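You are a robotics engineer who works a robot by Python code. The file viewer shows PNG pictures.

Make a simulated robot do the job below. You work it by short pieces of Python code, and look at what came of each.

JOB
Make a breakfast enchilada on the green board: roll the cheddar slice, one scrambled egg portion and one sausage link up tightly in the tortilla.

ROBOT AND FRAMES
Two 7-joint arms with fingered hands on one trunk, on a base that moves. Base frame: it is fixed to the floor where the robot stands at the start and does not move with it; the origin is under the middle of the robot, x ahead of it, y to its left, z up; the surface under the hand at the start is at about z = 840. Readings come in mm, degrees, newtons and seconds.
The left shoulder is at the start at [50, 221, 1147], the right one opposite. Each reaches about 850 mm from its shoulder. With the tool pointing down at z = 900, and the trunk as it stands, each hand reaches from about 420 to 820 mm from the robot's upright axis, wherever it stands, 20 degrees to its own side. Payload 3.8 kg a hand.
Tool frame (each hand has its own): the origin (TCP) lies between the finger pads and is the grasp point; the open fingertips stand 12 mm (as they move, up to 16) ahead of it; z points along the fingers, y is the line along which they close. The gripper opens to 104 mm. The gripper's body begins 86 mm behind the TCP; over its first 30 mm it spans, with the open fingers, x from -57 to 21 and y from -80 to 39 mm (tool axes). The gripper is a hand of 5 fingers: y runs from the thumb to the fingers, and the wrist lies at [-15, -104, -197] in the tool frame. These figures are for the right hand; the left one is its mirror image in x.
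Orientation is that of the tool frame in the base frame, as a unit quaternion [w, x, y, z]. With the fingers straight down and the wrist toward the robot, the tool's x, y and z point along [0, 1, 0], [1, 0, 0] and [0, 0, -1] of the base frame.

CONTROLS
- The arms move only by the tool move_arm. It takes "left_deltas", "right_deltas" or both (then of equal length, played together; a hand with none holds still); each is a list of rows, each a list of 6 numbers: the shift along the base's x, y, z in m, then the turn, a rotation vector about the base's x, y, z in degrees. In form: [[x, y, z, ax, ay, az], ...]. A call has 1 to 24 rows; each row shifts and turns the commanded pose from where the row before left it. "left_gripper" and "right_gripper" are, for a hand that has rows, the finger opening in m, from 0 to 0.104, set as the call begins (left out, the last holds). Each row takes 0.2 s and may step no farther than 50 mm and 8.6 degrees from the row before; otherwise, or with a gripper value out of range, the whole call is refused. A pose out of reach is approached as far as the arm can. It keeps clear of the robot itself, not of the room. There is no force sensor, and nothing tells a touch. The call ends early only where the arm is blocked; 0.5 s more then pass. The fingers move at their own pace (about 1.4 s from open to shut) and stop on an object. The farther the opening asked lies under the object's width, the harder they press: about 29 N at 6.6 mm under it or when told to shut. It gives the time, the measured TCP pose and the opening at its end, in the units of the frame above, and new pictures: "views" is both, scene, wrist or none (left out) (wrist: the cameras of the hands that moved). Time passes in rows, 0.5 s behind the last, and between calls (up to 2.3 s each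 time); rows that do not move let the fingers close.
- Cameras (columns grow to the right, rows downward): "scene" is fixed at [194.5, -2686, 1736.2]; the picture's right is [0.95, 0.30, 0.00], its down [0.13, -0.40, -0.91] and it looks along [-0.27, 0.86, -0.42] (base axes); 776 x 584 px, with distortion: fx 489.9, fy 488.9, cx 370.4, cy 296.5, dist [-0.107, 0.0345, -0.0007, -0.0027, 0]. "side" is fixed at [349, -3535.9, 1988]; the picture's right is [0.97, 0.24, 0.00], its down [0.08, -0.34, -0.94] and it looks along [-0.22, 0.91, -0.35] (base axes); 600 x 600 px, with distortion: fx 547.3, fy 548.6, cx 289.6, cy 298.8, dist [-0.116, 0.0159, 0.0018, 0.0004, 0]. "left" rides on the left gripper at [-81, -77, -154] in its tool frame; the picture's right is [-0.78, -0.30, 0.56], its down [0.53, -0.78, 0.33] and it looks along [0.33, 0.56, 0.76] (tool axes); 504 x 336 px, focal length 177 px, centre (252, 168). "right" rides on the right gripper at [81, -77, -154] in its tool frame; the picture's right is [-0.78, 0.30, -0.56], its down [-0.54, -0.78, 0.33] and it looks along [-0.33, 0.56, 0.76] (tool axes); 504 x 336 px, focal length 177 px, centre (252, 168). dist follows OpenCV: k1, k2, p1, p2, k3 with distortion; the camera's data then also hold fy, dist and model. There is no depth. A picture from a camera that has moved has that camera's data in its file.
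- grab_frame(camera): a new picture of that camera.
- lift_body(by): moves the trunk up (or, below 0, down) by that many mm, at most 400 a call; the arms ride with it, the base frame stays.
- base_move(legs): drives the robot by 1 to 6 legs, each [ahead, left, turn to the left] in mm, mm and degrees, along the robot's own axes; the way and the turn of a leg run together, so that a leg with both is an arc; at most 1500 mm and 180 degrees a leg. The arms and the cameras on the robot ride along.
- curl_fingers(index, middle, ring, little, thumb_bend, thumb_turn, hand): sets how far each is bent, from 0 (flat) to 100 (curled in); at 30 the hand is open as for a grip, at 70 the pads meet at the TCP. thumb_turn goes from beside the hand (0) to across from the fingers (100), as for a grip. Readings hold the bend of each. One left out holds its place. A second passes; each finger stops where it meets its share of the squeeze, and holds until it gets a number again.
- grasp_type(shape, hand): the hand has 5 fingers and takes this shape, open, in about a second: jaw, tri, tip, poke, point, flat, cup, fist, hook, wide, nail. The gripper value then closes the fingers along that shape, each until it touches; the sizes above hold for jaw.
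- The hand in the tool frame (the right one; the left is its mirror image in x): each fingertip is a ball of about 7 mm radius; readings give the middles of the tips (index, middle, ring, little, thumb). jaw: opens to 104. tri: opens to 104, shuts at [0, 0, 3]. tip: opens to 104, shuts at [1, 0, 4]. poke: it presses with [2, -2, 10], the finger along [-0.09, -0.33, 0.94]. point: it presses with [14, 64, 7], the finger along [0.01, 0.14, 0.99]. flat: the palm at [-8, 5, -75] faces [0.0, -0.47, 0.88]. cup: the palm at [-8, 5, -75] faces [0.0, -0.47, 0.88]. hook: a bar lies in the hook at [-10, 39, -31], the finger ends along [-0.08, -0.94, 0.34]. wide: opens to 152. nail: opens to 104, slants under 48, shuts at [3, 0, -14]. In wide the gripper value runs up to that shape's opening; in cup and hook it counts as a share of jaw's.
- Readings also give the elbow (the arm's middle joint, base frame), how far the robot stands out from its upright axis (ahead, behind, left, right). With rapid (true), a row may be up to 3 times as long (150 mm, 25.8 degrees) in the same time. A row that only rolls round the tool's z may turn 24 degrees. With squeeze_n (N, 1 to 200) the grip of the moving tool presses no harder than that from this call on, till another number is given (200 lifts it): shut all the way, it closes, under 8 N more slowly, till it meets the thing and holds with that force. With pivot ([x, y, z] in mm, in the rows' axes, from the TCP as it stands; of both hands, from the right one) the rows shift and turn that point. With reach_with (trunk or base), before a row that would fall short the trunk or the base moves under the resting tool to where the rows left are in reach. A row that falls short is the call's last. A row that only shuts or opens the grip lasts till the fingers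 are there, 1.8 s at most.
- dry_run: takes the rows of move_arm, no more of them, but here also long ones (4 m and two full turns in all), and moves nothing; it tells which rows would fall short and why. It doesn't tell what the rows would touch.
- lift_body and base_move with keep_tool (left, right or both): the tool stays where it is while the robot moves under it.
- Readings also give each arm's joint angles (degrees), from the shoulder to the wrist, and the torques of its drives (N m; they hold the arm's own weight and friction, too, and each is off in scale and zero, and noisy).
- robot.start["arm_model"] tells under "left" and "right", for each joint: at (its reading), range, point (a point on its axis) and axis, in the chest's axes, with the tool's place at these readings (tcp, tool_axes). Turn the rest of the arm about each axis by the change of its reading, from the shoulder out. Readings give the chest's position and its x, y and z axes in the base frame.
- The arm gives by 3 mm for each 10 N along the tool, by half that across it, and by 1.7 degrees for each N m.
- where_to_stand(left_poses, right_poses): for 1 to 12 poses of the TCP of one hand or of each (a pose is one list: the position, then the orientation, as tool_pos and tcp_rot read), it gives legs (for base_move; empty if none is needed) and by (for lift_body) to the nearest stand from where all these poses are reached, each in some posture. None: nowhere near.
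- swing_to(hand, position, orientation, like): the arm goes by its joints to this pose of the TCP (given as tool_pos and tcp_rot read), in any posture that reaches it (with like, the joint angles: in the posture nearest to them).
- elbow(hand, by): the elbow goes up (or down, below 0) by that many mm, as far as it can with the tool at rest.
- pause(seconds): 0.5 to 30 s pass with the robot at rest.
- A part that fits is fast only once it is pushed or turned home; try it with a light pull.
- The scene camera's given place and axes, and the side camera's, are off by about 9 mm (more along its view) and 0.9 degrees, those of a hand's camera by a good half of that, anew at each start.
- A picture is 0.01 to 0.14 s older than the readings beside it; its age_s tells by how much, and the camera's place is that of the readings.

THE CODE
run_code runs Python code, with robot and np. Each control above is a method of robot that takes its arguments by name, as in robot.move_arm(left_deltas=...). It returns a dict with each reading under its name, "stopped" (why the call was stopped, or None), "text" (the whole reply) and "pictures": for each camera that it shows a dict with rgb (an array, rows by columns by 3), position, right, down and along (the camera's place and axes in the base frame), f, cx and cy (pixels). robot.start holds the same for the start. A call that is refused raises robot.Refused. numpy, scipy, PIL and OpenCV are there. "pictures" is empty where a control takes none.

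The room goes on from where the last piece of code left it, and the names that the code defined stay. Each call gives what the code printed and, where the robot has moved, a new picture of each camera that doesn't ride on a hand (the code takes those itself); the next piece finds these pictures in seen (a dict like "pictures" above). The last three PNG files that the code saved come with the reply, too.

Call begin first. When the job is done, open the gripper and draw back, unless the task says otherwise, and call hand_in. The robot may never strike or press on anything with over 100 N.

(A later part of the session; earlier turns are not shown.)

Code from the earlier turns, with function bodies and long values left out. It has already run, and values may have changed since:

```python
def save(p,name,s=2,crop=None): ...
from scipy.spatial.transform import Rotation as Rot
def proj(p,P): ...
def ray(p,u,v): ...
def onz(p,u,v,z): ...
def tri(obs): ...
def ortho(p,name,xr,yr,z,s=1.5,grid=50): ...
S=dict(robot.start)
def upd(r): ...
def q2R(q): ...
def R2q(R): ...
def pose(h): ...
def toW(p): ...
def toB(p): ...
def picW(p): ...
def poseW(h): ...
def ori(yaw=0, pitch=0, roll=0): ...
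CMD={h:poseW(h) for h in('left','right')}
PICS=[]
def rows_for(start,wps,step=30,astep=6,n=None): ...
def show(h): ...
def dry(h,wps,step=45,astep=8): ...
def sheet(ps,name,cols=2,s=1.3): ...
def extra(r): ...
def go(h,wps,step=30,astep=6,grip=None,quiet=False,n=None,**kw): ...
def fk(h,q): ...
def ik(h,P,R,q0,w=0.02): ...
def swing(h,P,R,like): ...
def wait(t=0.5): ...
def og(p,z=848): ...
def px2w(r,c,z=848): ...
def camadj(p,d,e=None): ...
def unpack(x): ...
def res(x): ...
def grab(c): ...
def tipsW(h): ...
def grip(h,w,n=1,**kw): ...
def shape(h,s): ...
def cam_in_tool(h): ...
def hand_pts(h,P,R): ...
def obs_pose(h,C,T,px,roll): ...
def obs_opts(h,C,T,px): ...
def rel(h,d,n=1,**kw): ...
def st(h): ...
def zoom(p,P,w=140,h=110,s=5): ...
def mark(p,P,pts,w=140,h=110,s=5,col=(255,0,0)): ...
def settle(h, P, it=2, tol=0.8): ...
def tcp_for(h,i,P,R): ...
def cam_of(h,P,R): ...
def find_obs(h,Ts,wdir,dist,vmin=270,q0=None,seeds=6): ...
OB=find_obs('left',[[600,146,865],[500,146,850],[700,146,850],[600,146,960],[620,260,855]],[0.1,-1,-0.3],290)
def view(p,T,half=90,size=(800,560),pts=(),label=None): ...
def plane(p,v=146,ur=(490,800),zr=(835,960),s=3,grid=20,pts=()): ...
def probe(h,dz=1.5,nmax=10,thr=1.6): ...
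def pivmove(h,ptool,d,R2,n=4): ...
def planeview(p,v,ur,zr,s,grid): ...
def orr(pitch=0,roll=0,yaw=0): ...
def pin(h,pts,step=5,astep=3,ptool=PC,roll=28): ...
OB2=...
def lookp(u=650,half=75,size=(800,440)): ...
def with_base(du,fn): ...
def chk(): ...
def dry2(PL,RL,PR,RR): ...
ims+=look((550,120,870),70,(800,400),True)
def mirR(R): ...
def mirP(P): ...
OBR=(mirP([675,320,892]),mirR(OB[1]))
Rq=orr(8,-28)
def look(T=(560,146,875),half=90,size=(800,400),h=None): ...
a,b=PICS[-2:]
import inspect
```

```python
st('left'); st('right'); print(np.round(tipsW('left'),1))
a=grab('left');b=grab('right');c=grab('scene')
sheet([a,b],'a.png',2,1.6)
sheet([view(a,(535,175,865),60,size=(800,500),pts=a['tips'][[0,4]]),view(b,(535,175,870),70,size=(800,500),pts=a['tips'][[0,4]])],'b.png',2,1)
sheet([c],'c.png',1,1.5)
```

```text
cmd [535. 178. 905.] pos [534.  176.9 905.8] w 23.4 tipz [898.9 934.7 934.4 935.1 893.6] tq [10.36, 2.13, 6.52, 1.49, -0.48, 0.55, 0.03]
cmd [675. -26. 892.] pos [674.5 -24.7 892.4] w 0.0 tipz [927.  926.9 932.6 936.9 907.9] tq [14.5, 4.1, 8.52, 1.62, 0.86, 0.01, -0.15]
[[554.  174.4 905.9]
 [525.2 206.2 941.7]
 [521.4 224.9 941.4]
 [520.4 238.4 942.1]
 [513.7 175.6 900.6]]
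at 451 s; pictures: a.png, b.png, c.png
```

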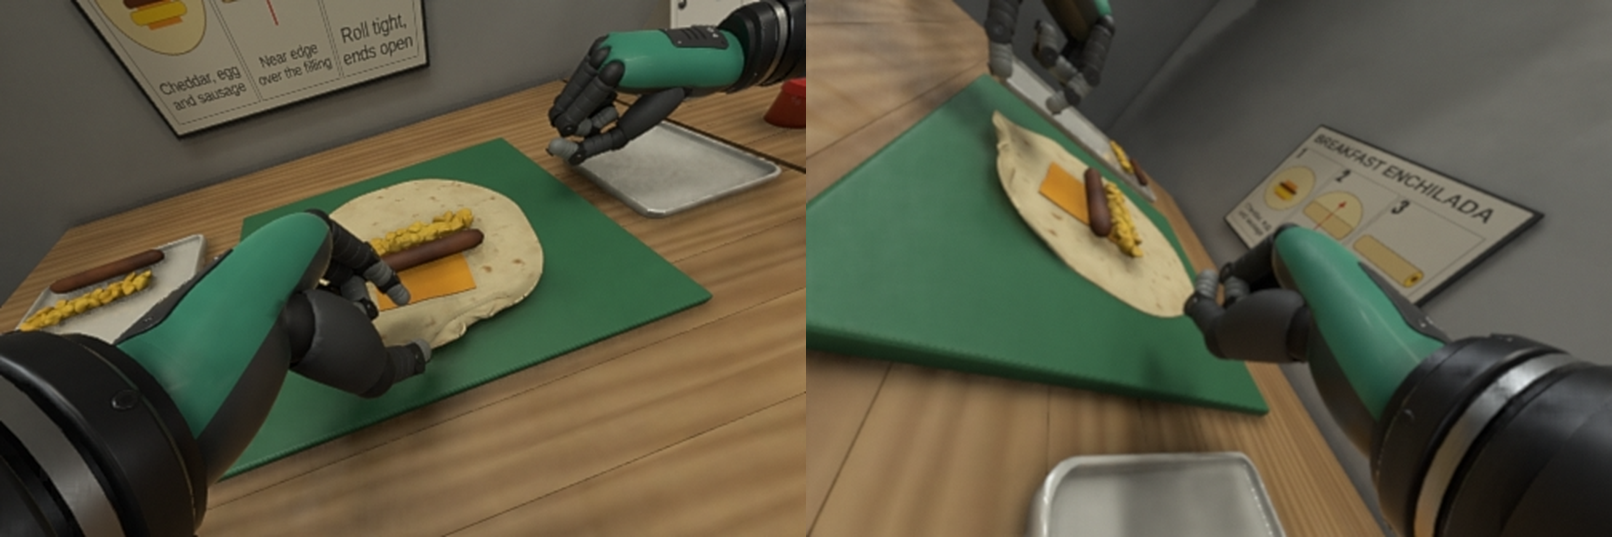

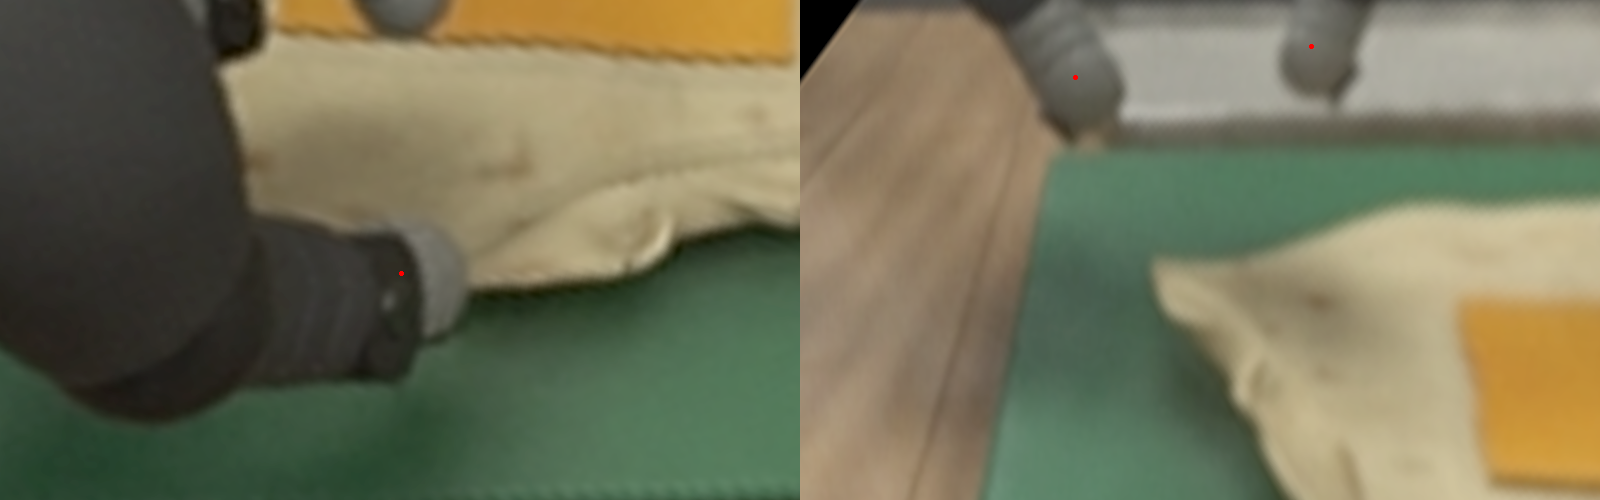

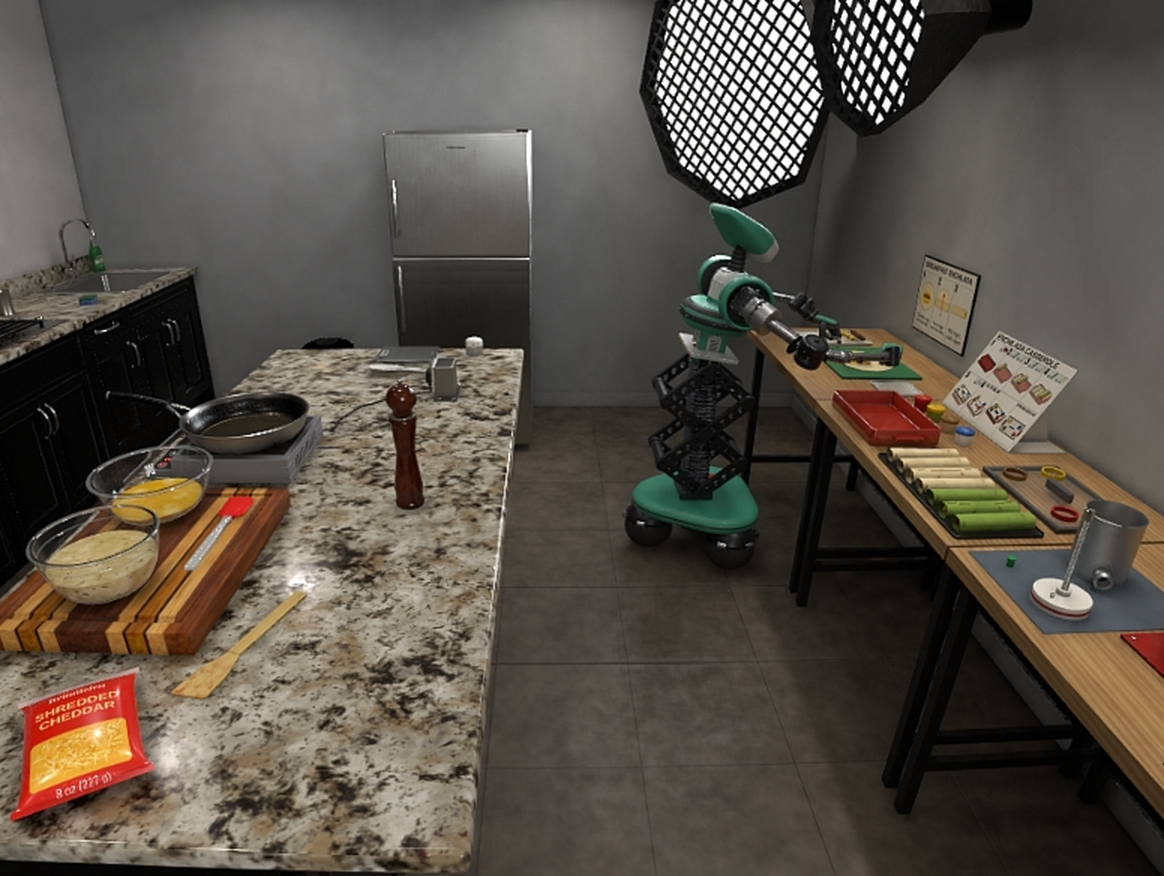

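```python
go('left',(np.array([532,177,876.]),Rq),step=10); st('left'); print(np.round(tipsW('left')[[0,4]],1))
a=grab('left');b=grab('right')
ims=[view(a,(535,175,865),60,size=(800,450),pts=a['tips'][[0,4]]),view(b,(535,175,870),60,size=(800,450),pts=a['tips'][[0,4]])]
go('left',(np.array([532,177,868.5]),Rq),step=4); st('left'); print(np.round(tipsW('left')[[0,4]],1))
a=grab('left');b=grab('right')
ims+=[view(a,(535,175,865),60,size=(800,450),pts=a['tips'][[0,4]]),view(b,(535,175,870),60,size=(800,450),pts=a['tips'][[0,4]])]
sheet(ims,'b.png',2,1)
```

```text
left pos [532.1 174.6 875.9] err [ 0.1 -2.4 -0.1] rot err [ 0.1 -0.3 -0. ] grip 23.4 q [66.7, 51.8, -75.0, 125.5, 27.6, -55.9, 90.2] elb [ 268.  582. 1028.]
cmd [532. 177. 876.] pos [532.1 174.6 875.9] w 23.4 tipz [869.  904.8 904.5 905.2 863.7] tq [9.59, 1.85, 6.6, 2.13, -0.57, 0.41, 0.14]
[[552.1 172.1 876. ]
 [511.8 173.3 870.7]]
left pos [532.2 175.8 869.7] err [ 0.2 -1.2  1.2] rot err [ 0.1 -0.2 -0.1] grip 23.4 q [65.7, 51.8, -75.3, 124.9, 26.4, -54.9, 90.4] elb [ 267.  580. 1022.]
cmd [532.  177.  868.5] pos [532.2 175.8 869.7] w 23.4 tipz [862.8 898.6 898.3 898.9 857.5] tq [9.53, 1.52, 6.66, 2.07, -0.61, 0.48, 0.08]
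[[552.1 173.3 869.8]
 [511.9 174.5 864.5]]
at 453 s; pictures: scene, side, b.png
```

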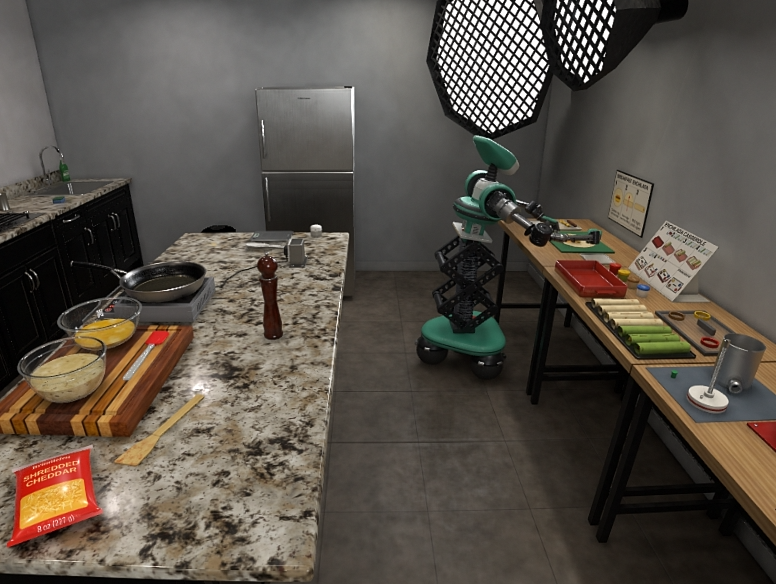

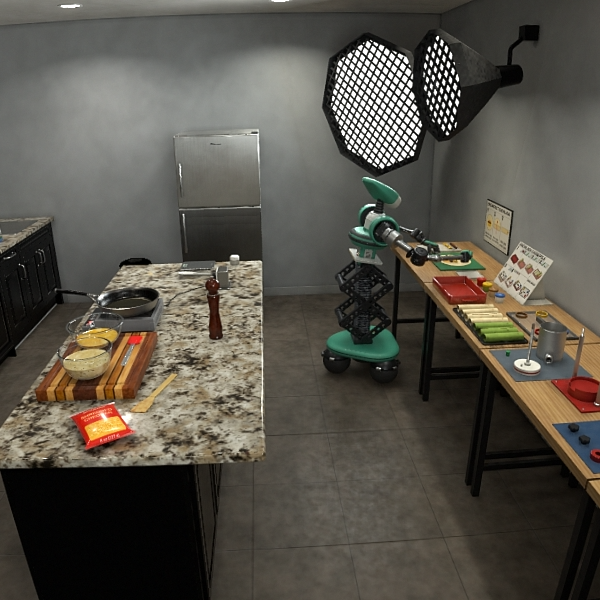

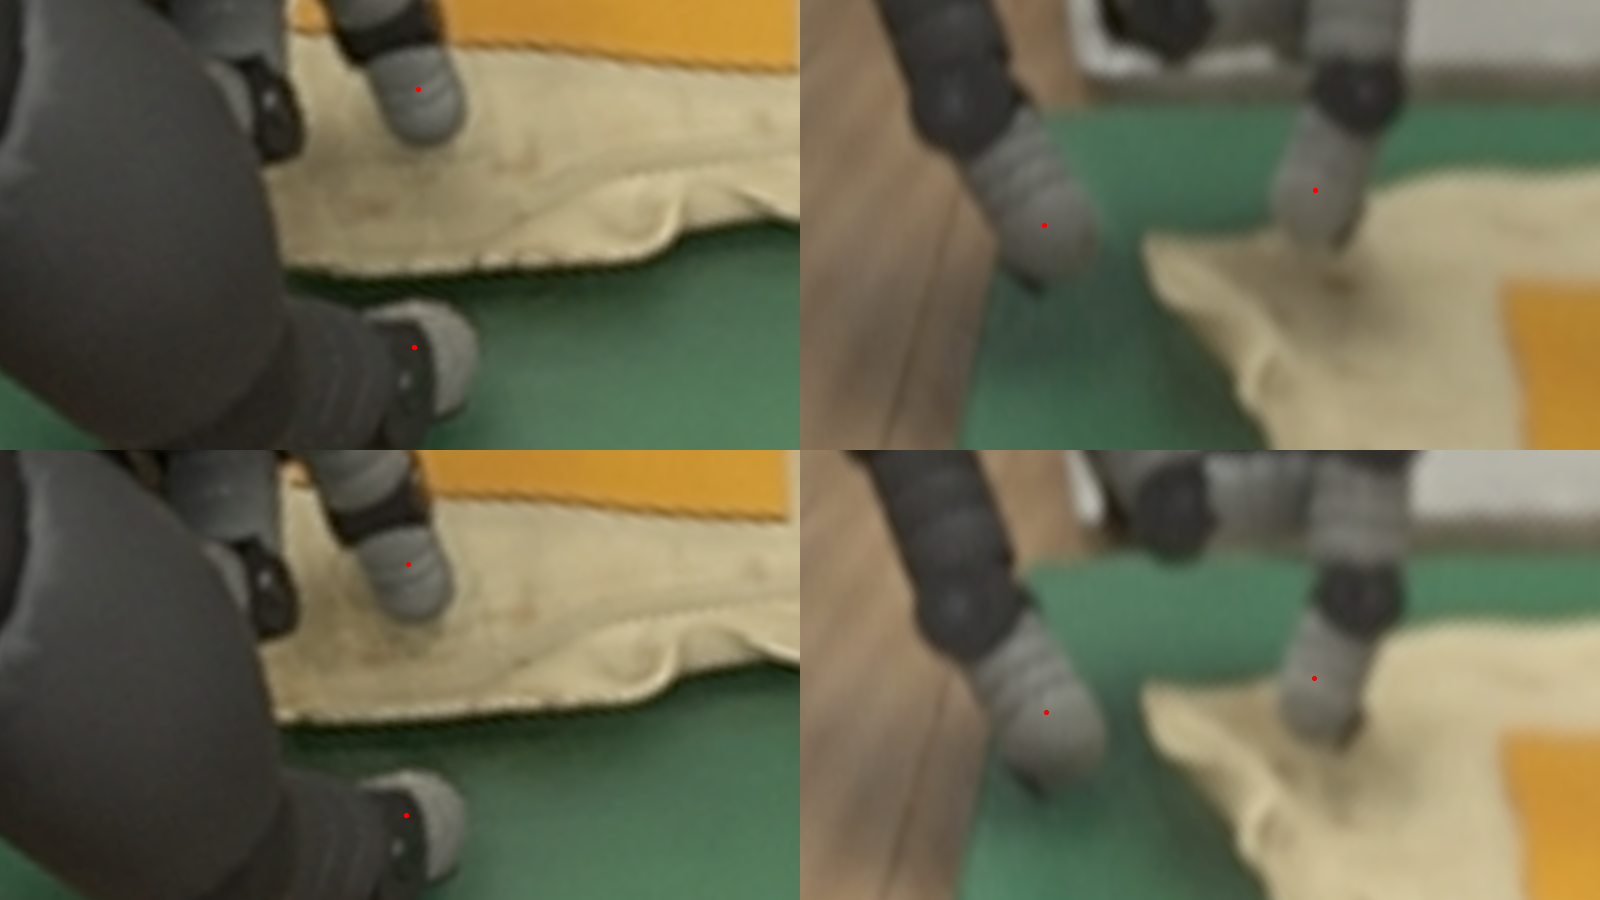

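```python
def lk2(T,half=60,size=(800,400),h='left'):
    a=grab('left');b=grab('right'); pts=(a if h=='left' else b)['tips'][[0,4]]
    return [view(a,T,half,size=size),view(b,T,half,size=size,pts=pts)]
go('left',(np.array([536,177,867.3]),Rq),step=4,quiet=True); st('left'); print(np.round(tipsW('left')[[0,4]],1))
grip('left',12,squeeze_n=5); st('left'); print(np.round(tipsW('left')[[0,4]],1))
ims=lk2((535,175,868))
grip('left',0,squeeze_n=5); st('left'); print(np.round(tipsW('left')[[0,4]],1))
ims+=lk2((535,175,868))
sheet(ims,'b.png',2,1)
```

```text
cmd [536.  177.  867.3] pos [536.3 177.  867.4] w 23.7 tipz [860.5 896.3 896.  896.6 855.2] tq [9.21, 2.22, 5.81, 1.2, -0.51, 0.2, 0.0]
[[556.3 174.5 867.5]
 [515.9 174.2 862.2]]
cmd [536.  177.  867.3] pos [535.8 176.4 866.8] w 12.6 tipz [860.4 899.9 900.3 899.3 857.6] tq [9.7, 1.69, 6.78, 2.27, -0.53, 0.53, 0.13]
[[543.1 173.8 867.4]
 [526.3 174.8 864.6]]
cmd [536.  177.  867.3] pos [535.9 176.7 868.2] w 0.0 tipz [858.6 898.  895.9 897.  857. ] tq [9.93, 2.29, 6.53, 1.74, -0.4, 0.4, 0.0]
[[544.8 174.2 865.6]
 [529.6 175.1 864. ]]
at 458 s; pictures: scene, side, b.png
```

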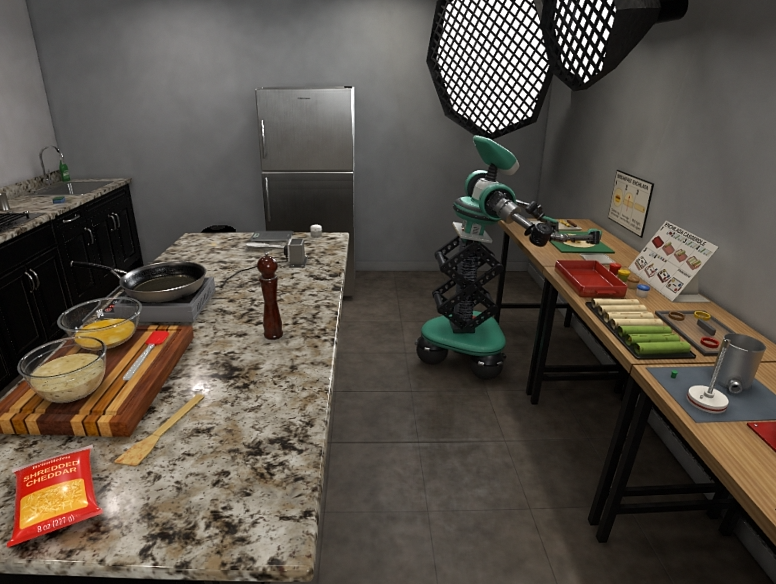

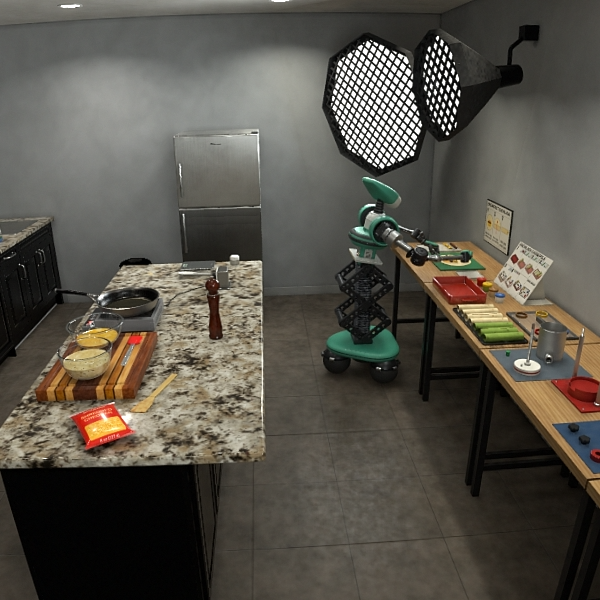

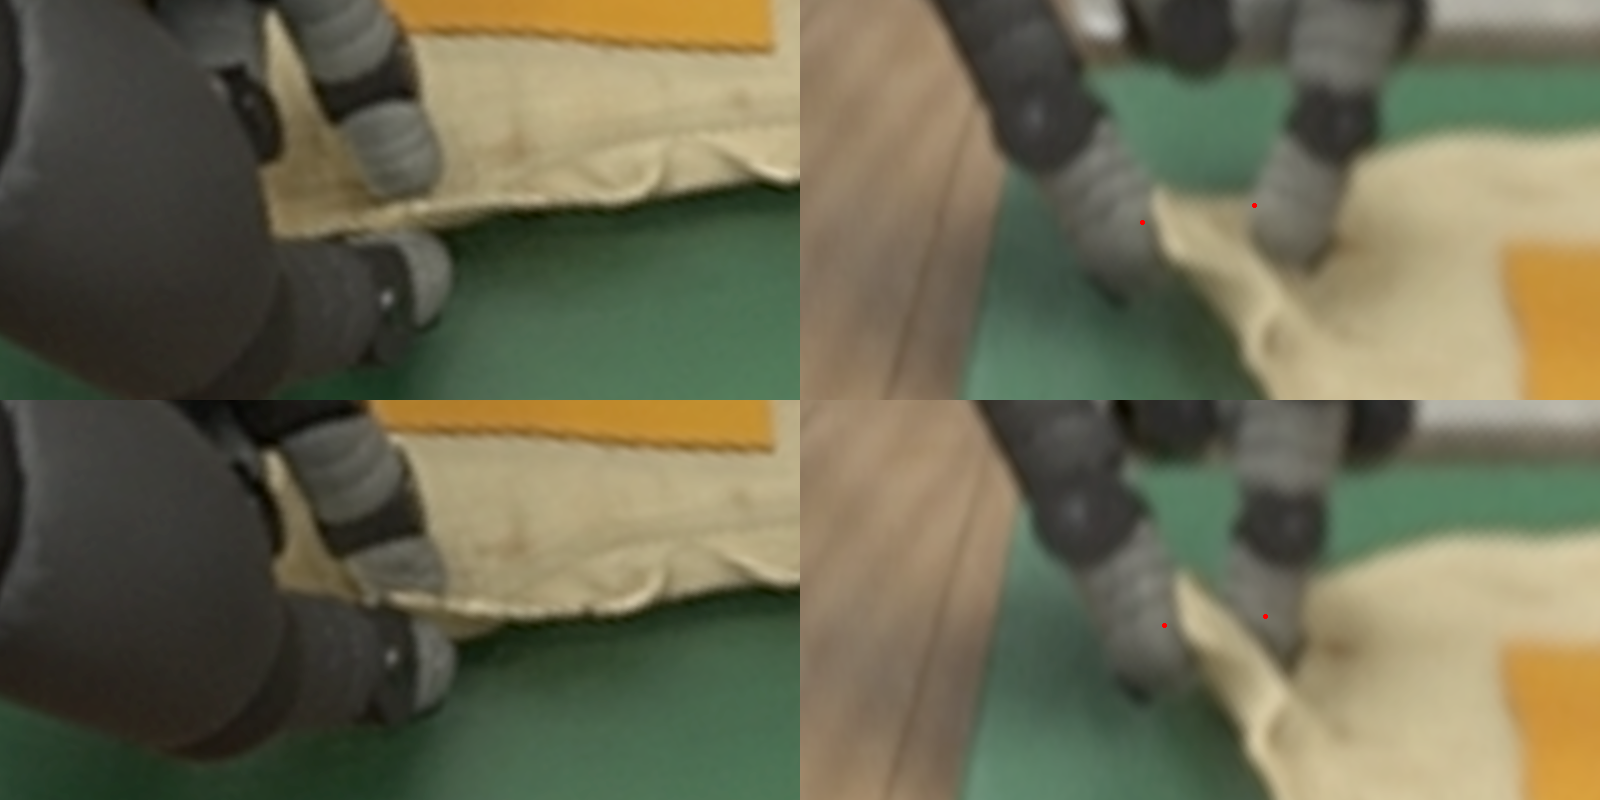

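```python
pin('left',[(539,176,874,12),(546,176,890,18),(557,176,905,18)],step=5,roll=-28)
ims=lk2((575,170,885),half=90)
pin('left',[(574,176,920,10),(596,176,932,-2)],step=5,roll=-28)
ims+=lk2((600,170,890),half=90)
sheet(ims,'b.png',2,1)
```

```text
pinch at [557.1 176.2 904.5] w 0.0 tq [10.2, 2.56, 6.74, 1.8, -0.66, 0.43, 0.09]
pinch at [594.6 174.2 932.1] w 0.0 tq [12.71, 1.37, 7.68, 1.08, -0.37, 0.63, 0.13]
at 467 s; pictures: scene, side, b.png
```

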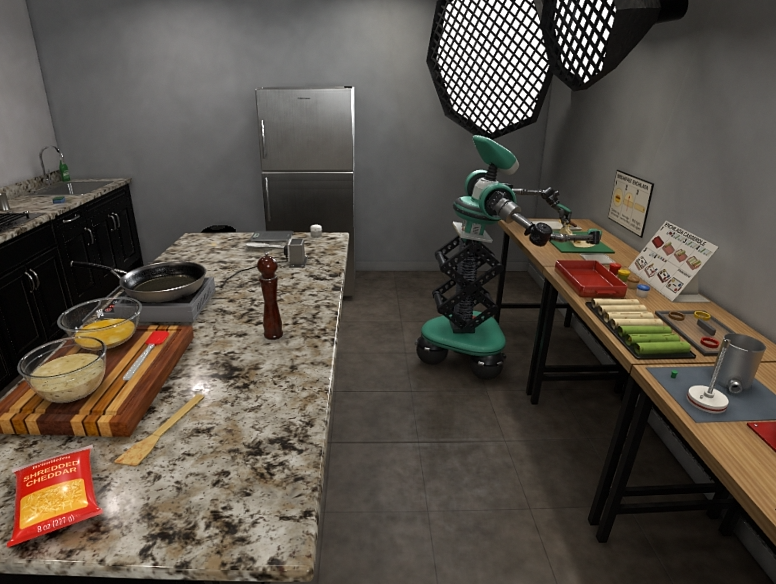

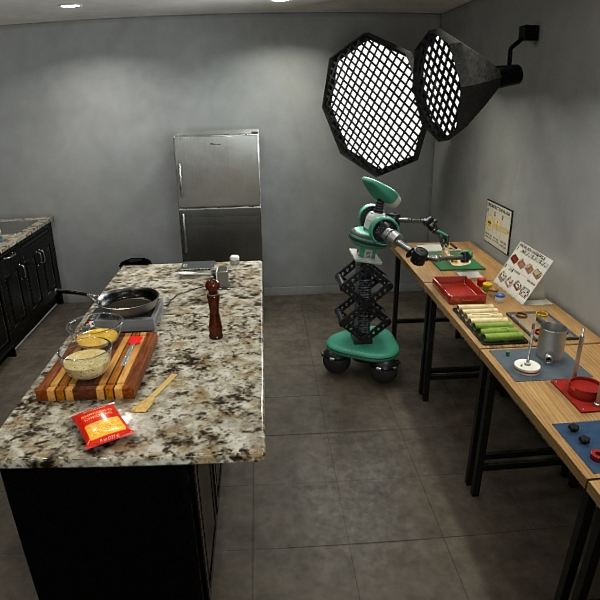

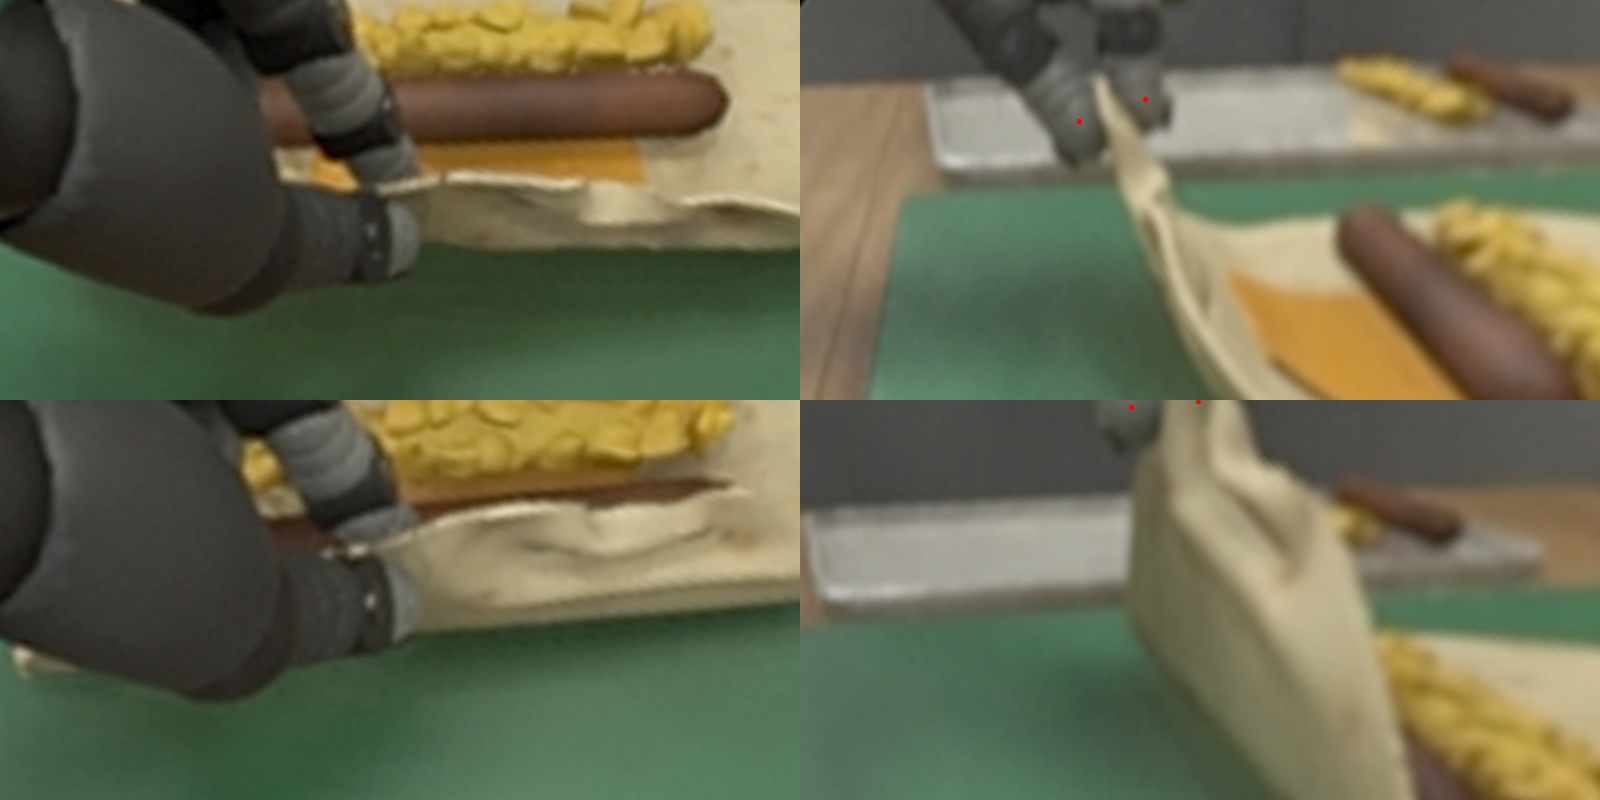

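```python
pin('left',[(612,176,932,-12)],step=5,roll=-28)
r=upd(robot.base_move(legs=[[105,0,0]],keep_tool='both')); print(r['stopped'],extra(r))
for h in ('left','right'):
    print(h,'moved',np.round(poseW(h)[0]-CMD[h][0],1)); CMD[h]=poseW(h); show(h)
a=grab('left');b=grab('right')
sheet([a,b],'a.png',2,1.6)
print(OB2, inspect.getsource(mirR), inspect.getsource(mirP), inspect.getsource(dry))
```

```text
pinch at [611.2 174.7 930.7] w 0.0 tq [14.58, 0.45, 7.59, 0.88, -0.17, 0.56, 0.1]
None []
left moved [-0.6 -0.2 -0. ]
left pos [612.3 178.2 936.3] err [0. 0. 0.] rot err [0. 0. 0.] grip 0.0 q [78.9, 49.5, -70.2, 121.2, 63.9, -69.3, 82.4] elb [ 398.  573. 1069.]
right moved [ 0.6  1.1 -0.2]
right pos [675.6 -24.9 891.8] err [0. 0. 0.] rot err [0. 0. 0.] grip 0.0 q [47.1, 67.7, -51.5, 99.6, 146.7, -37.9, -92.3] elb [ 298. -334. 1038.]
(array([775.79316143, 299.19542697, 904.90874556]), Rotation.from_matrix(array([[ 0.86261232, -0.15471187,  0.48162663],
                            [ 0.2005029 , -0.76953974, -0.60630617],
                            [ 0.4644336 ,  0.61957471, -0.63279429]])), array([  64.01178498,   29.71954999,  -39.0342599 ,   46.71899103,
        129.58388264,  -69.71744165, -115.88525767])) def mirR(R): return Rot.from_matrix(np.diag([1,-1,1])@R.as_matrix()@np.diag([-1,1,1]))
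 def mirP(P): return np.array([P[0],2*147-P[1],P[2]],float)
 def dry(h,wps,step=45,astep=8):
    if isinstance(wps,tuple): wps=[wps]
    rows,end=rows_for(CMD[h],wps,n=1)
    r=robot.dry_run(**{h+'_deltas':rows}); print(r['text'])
at 475 s; pictures: scene, side, a.png
```

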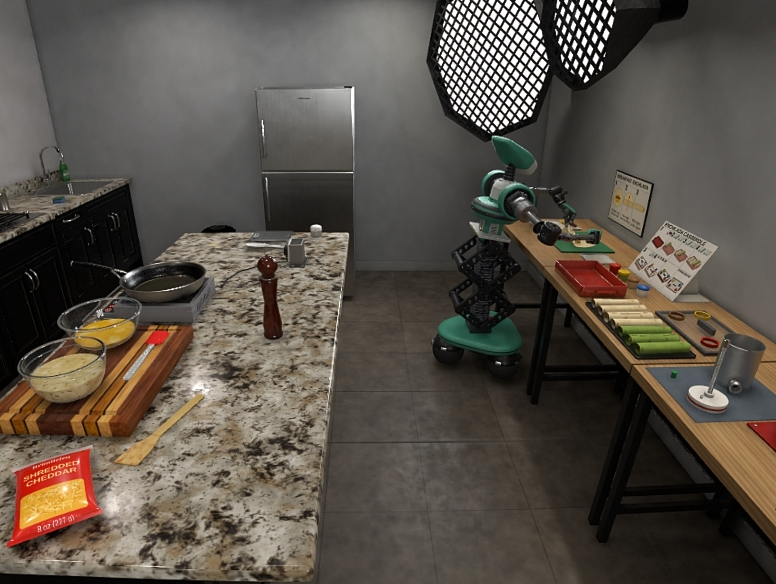

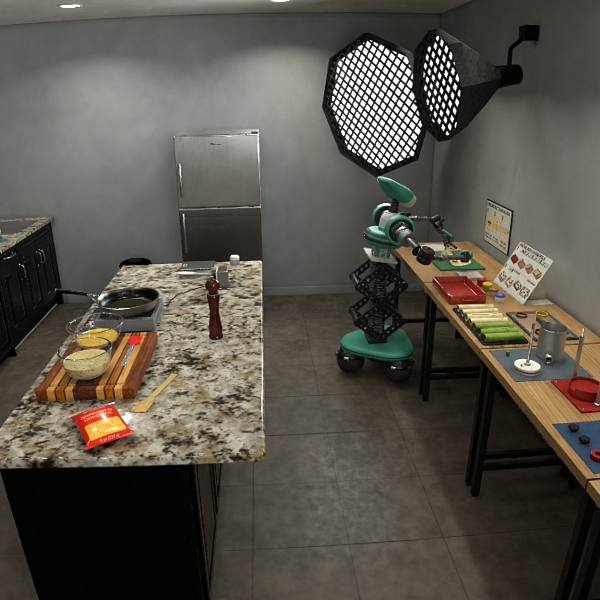

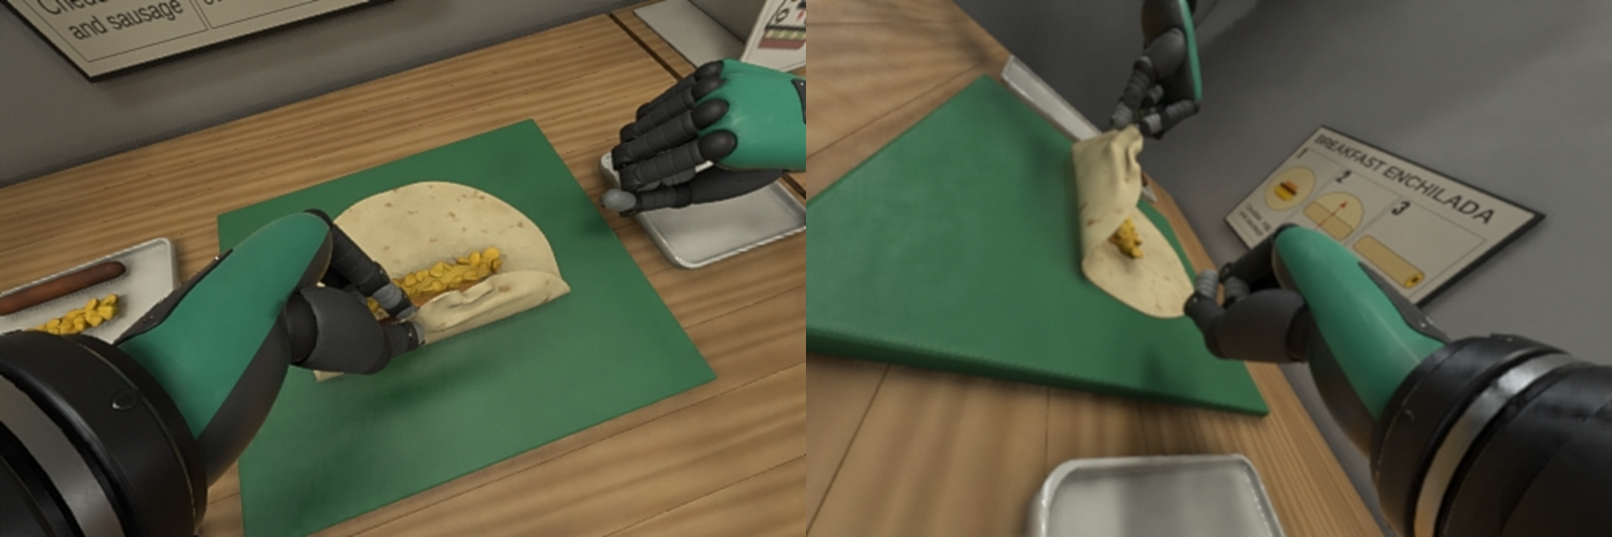

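```python
OBR2=(mirP(OB2[0]),mirR(OB2[1]))
mid=(np.array([725,-25,915.]),mirR(OB2[1]))
dry('right',[mid,OBR2])
```

```text
every row is in reach
right fingertips at the last pose, as now bent (base frame): [[723.0, 181.0, 937.0], [737.0, 181.0, 942.0], [750.0, 176.0, 951.0], [759.0, 174.0, 959.0], [712.0, 223.0, 919.0]]
at 475 s; pictures: scene, side
```

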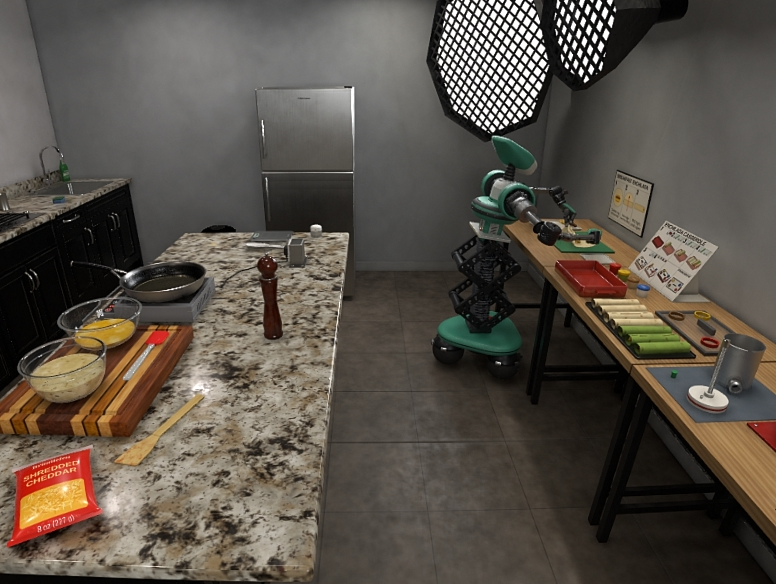

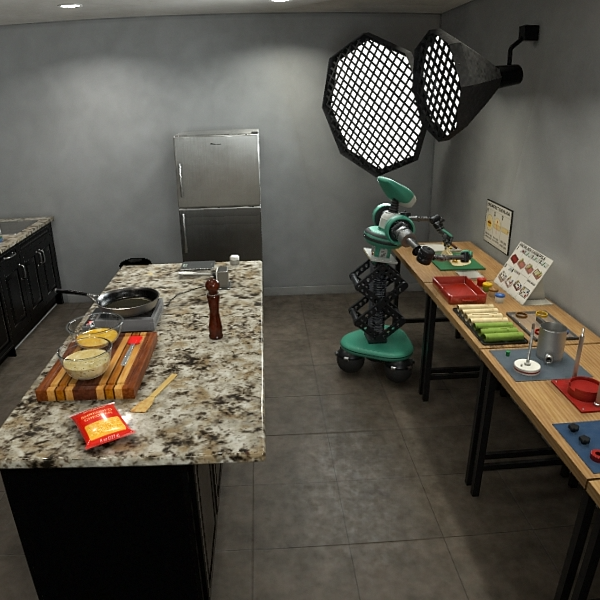

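```python
go('right',[mid,OBR2],step=25,astep=5)
def lk3(u=650,half=75,size=(800,440),name='b.png',z=875):
    a=grab('left');b=grab('right')
    ims=[ortho(a,None,(u-75,u+85),(0,290),870,2.75,grid=20),view(b,(u,146,z),half,size,pts=a['tips'][[0,4]])]
    return ims
ims=lk3(645,80,z=885)
sheet(ims,'b.png',2,1)
sheet([PICS[-2],PICS[-1]],'a.png',2,1.6); print(PICS[-1]['position'])
```

```text
right pos [776.4  -5.7 906.2] err [ 0.6 -0.6  1.3] rot err [-0.1  0.2  0.2] grip 0.0 q [56.6, 42.1, -44.2, 66.4, 138.4, -61.4, -113.9] elb [ 385. -254.  995.]
[ 635.48413344 -146.6178829   918.80321324]
at 477 s; pictures: scene, side, b.png, a.png
```

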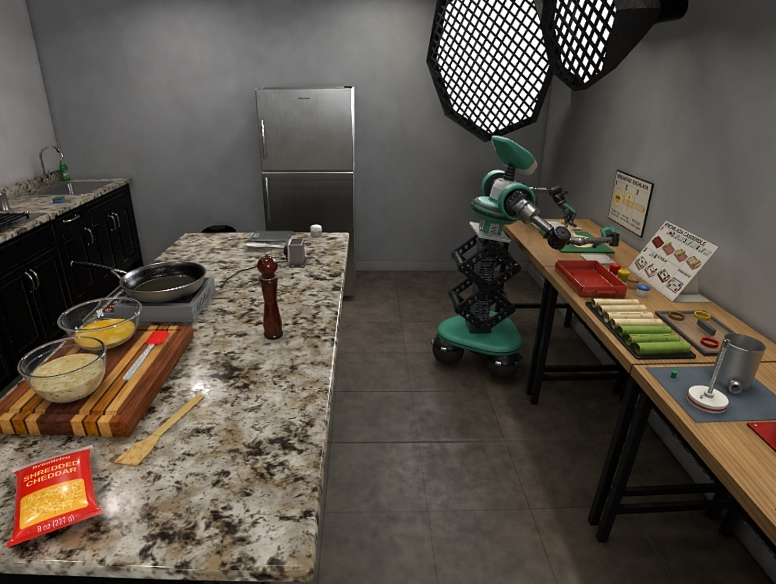

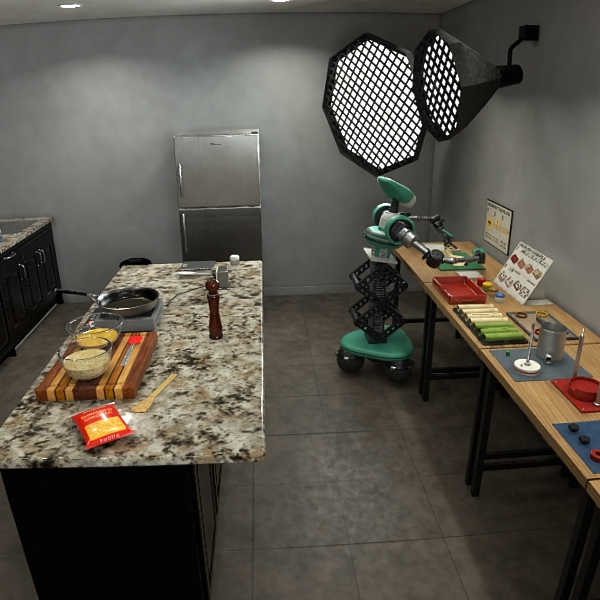

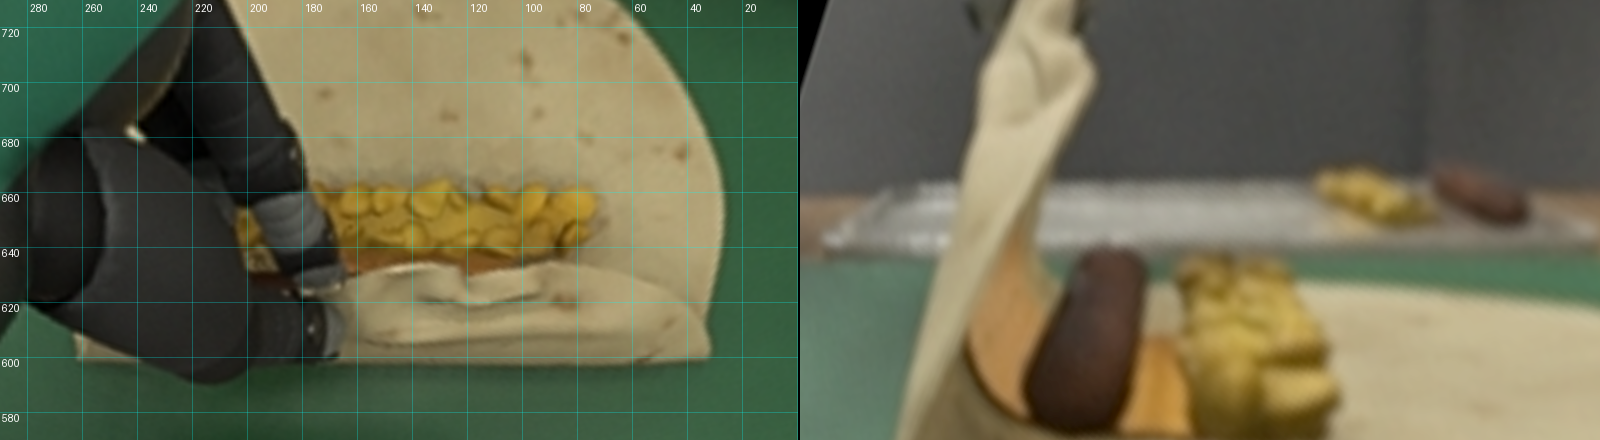

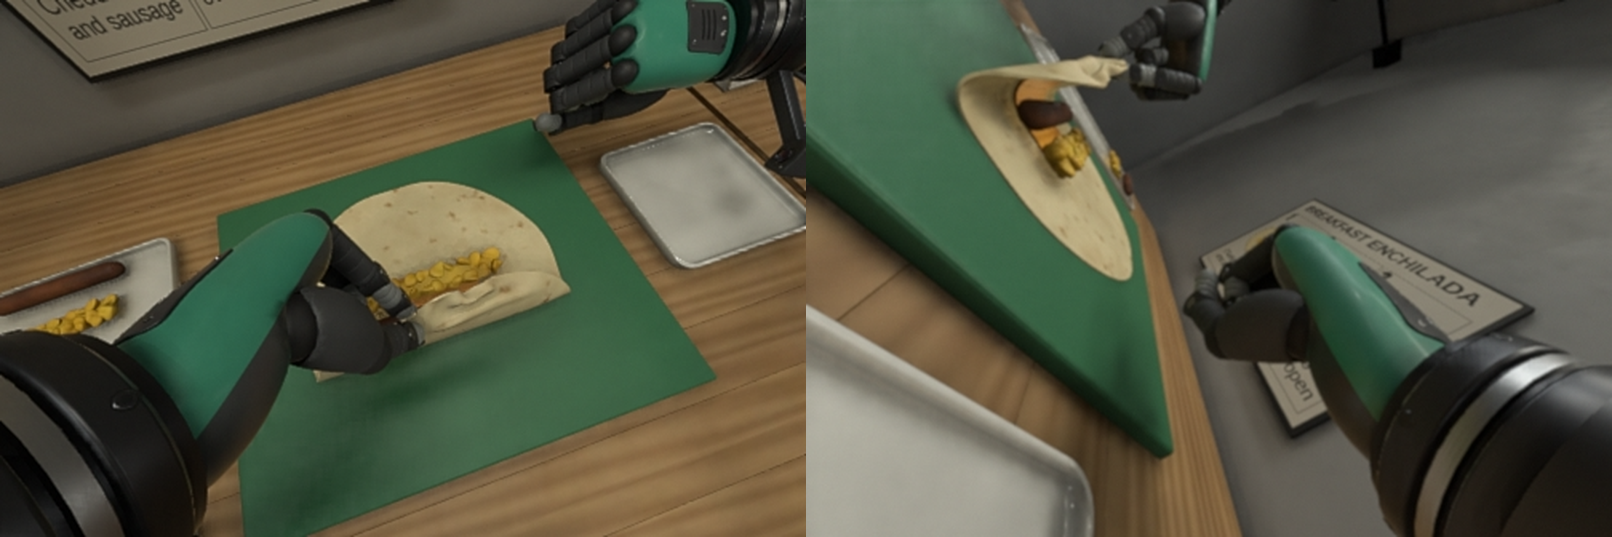

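```python
def lk3(u=650,half=75,size=(800,440),z=868):
    a=grab('left');b=grab('right')
    ims=[ortho(a,None,(u-75,u+85),(0,290),870,2.75,grid=20),view(b,(u,146,z),half,size,pts=a['tips'][[0,4]])]
    return ims
pin('left',[(630,176,924,-25),(650,176,912,-40)],step=5,roll=-30)
ims=lk3(645,80)
pin('left',[(668,176,899,-48)],step=5,roll=-32)
ims+=lk3(650,80)
sheet(ims,'b.png',2,1); show('left')
```

```text
pinch at [649.7 175.9 909.4] w 0.0 tq [14.66, 0.95, 7.17, 1.15, 0.26, 0.46, 0.09]
pinch at [666.9 176.4 896.9] w 0.0 tq [15.05, 0.88, 6.86, 1.75, 0.52, 0.36, 0.05]
left pos [670.1 179.  899.7] err [-1.1  0.4 -2.1] rot err [ 0.1 -0.1 -0.3] grip 0.0 q [79.8, 29.6, -68.0, 75.4, 93.3, -84.8, 63.4] elb [ 457.  491. 1054.]
at 481 s; pictures: scene, side, b.png
```

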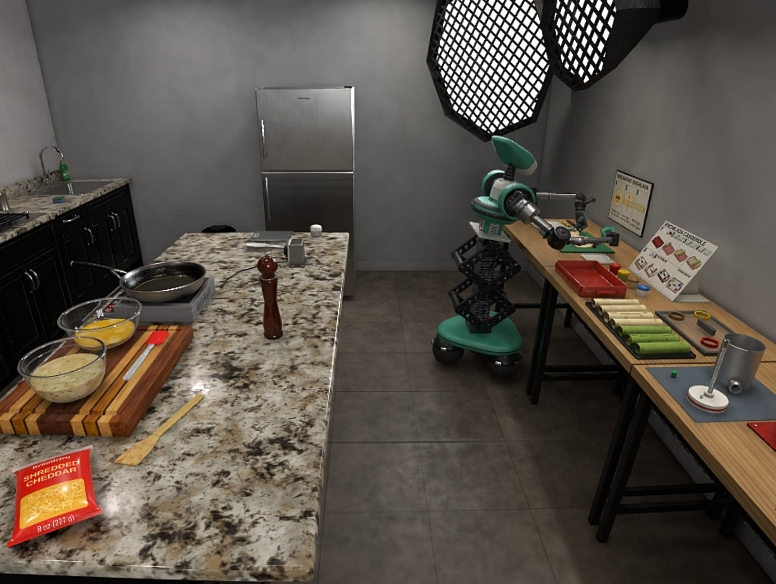

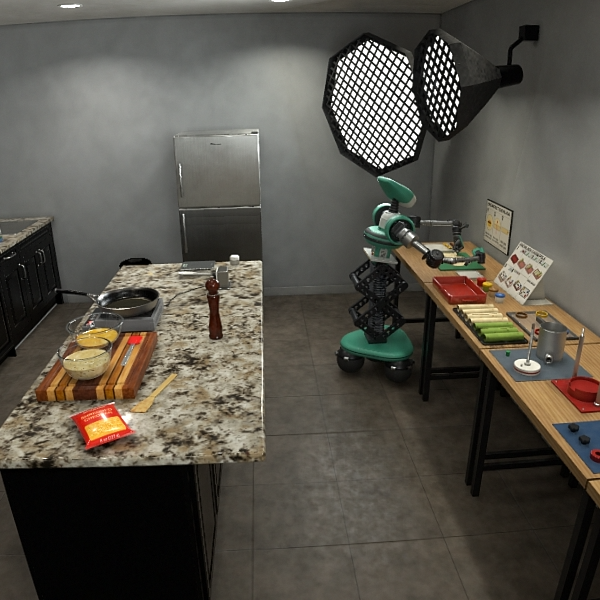

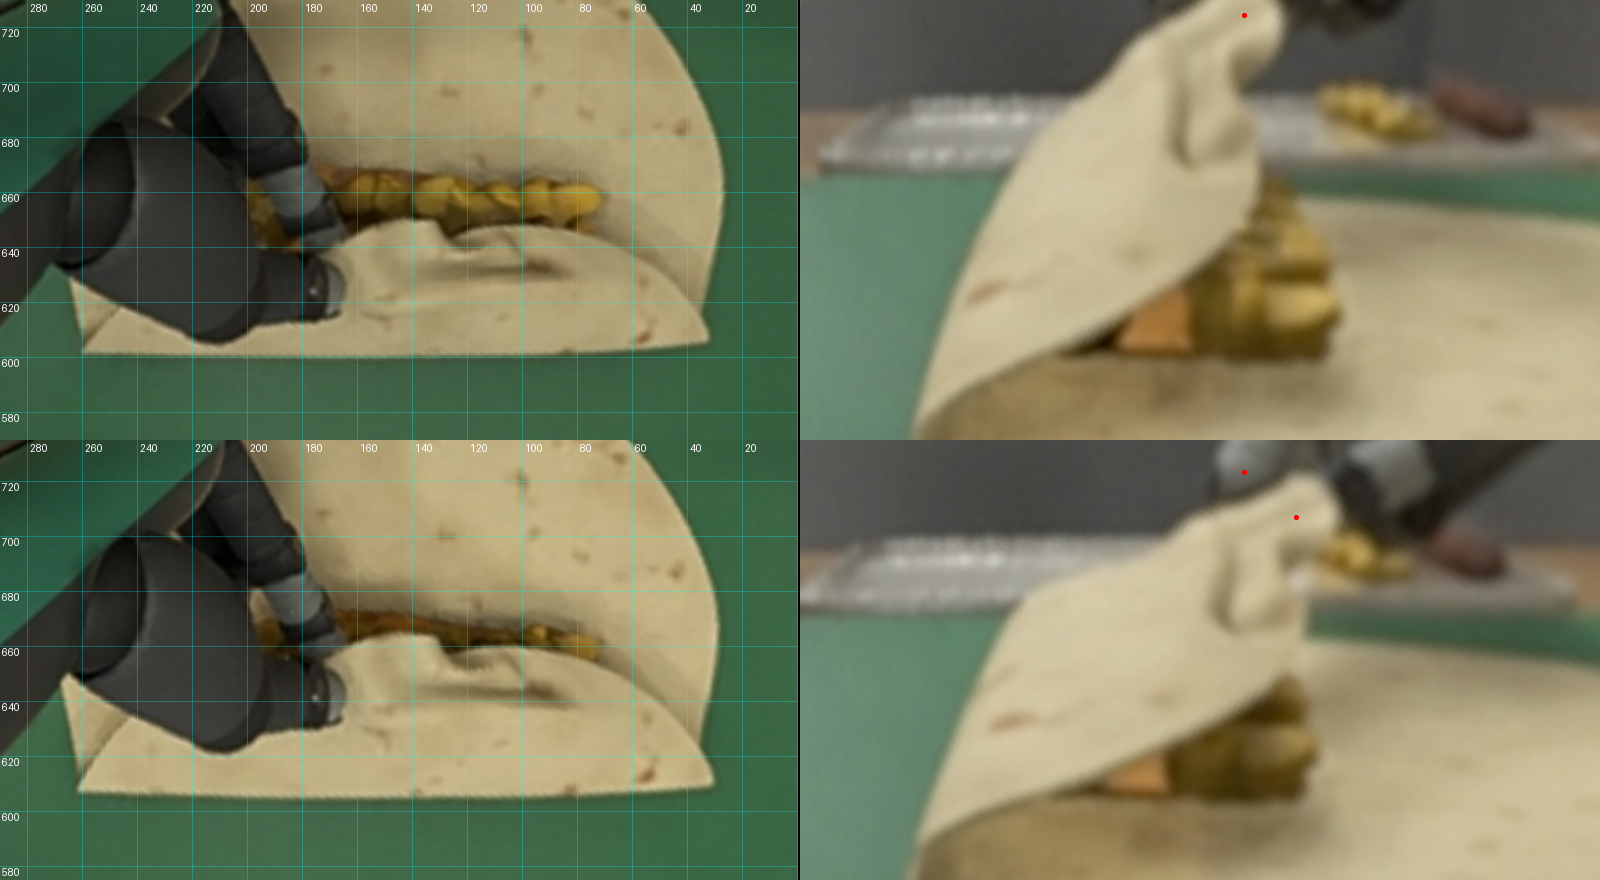

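```python
pin('left',[(682,176,891,-50)],step=4,roll=-32)
ims=lk3(655,80)
pin('left',[(694,176,885,-50)],step=4,roll=-32)
ims+=lk3(660,80)
sheet(ims,'b.png',2,1); show('left')
sheet([PICS[-2],PICS[-1]],'a.png',2,1.6)
```

```text
pinch at [681.5 175.  889.6] w 0.0 tq [16.45, 0.77, 6.48, 1.38, 0.51, 0.27, 0.11]
pinch at [694.  174.6 885.4] w 0.0 tq [16.45, 0.24, 5.95, 1.68, 0.55, 0.19, 0.06]
left pos [697.3 177.3 888.1] err [ 0.  -1.4  0.4] rot err [-0.  -0.2 -0.2] grip 0.0 q [80.8, 23.3, -68.2, 62.5, 93.5, -86.2, 57.3] elb [ 466.  460. 1055.]
at 484 s; pictures: scene, side, b.png, a.png
```

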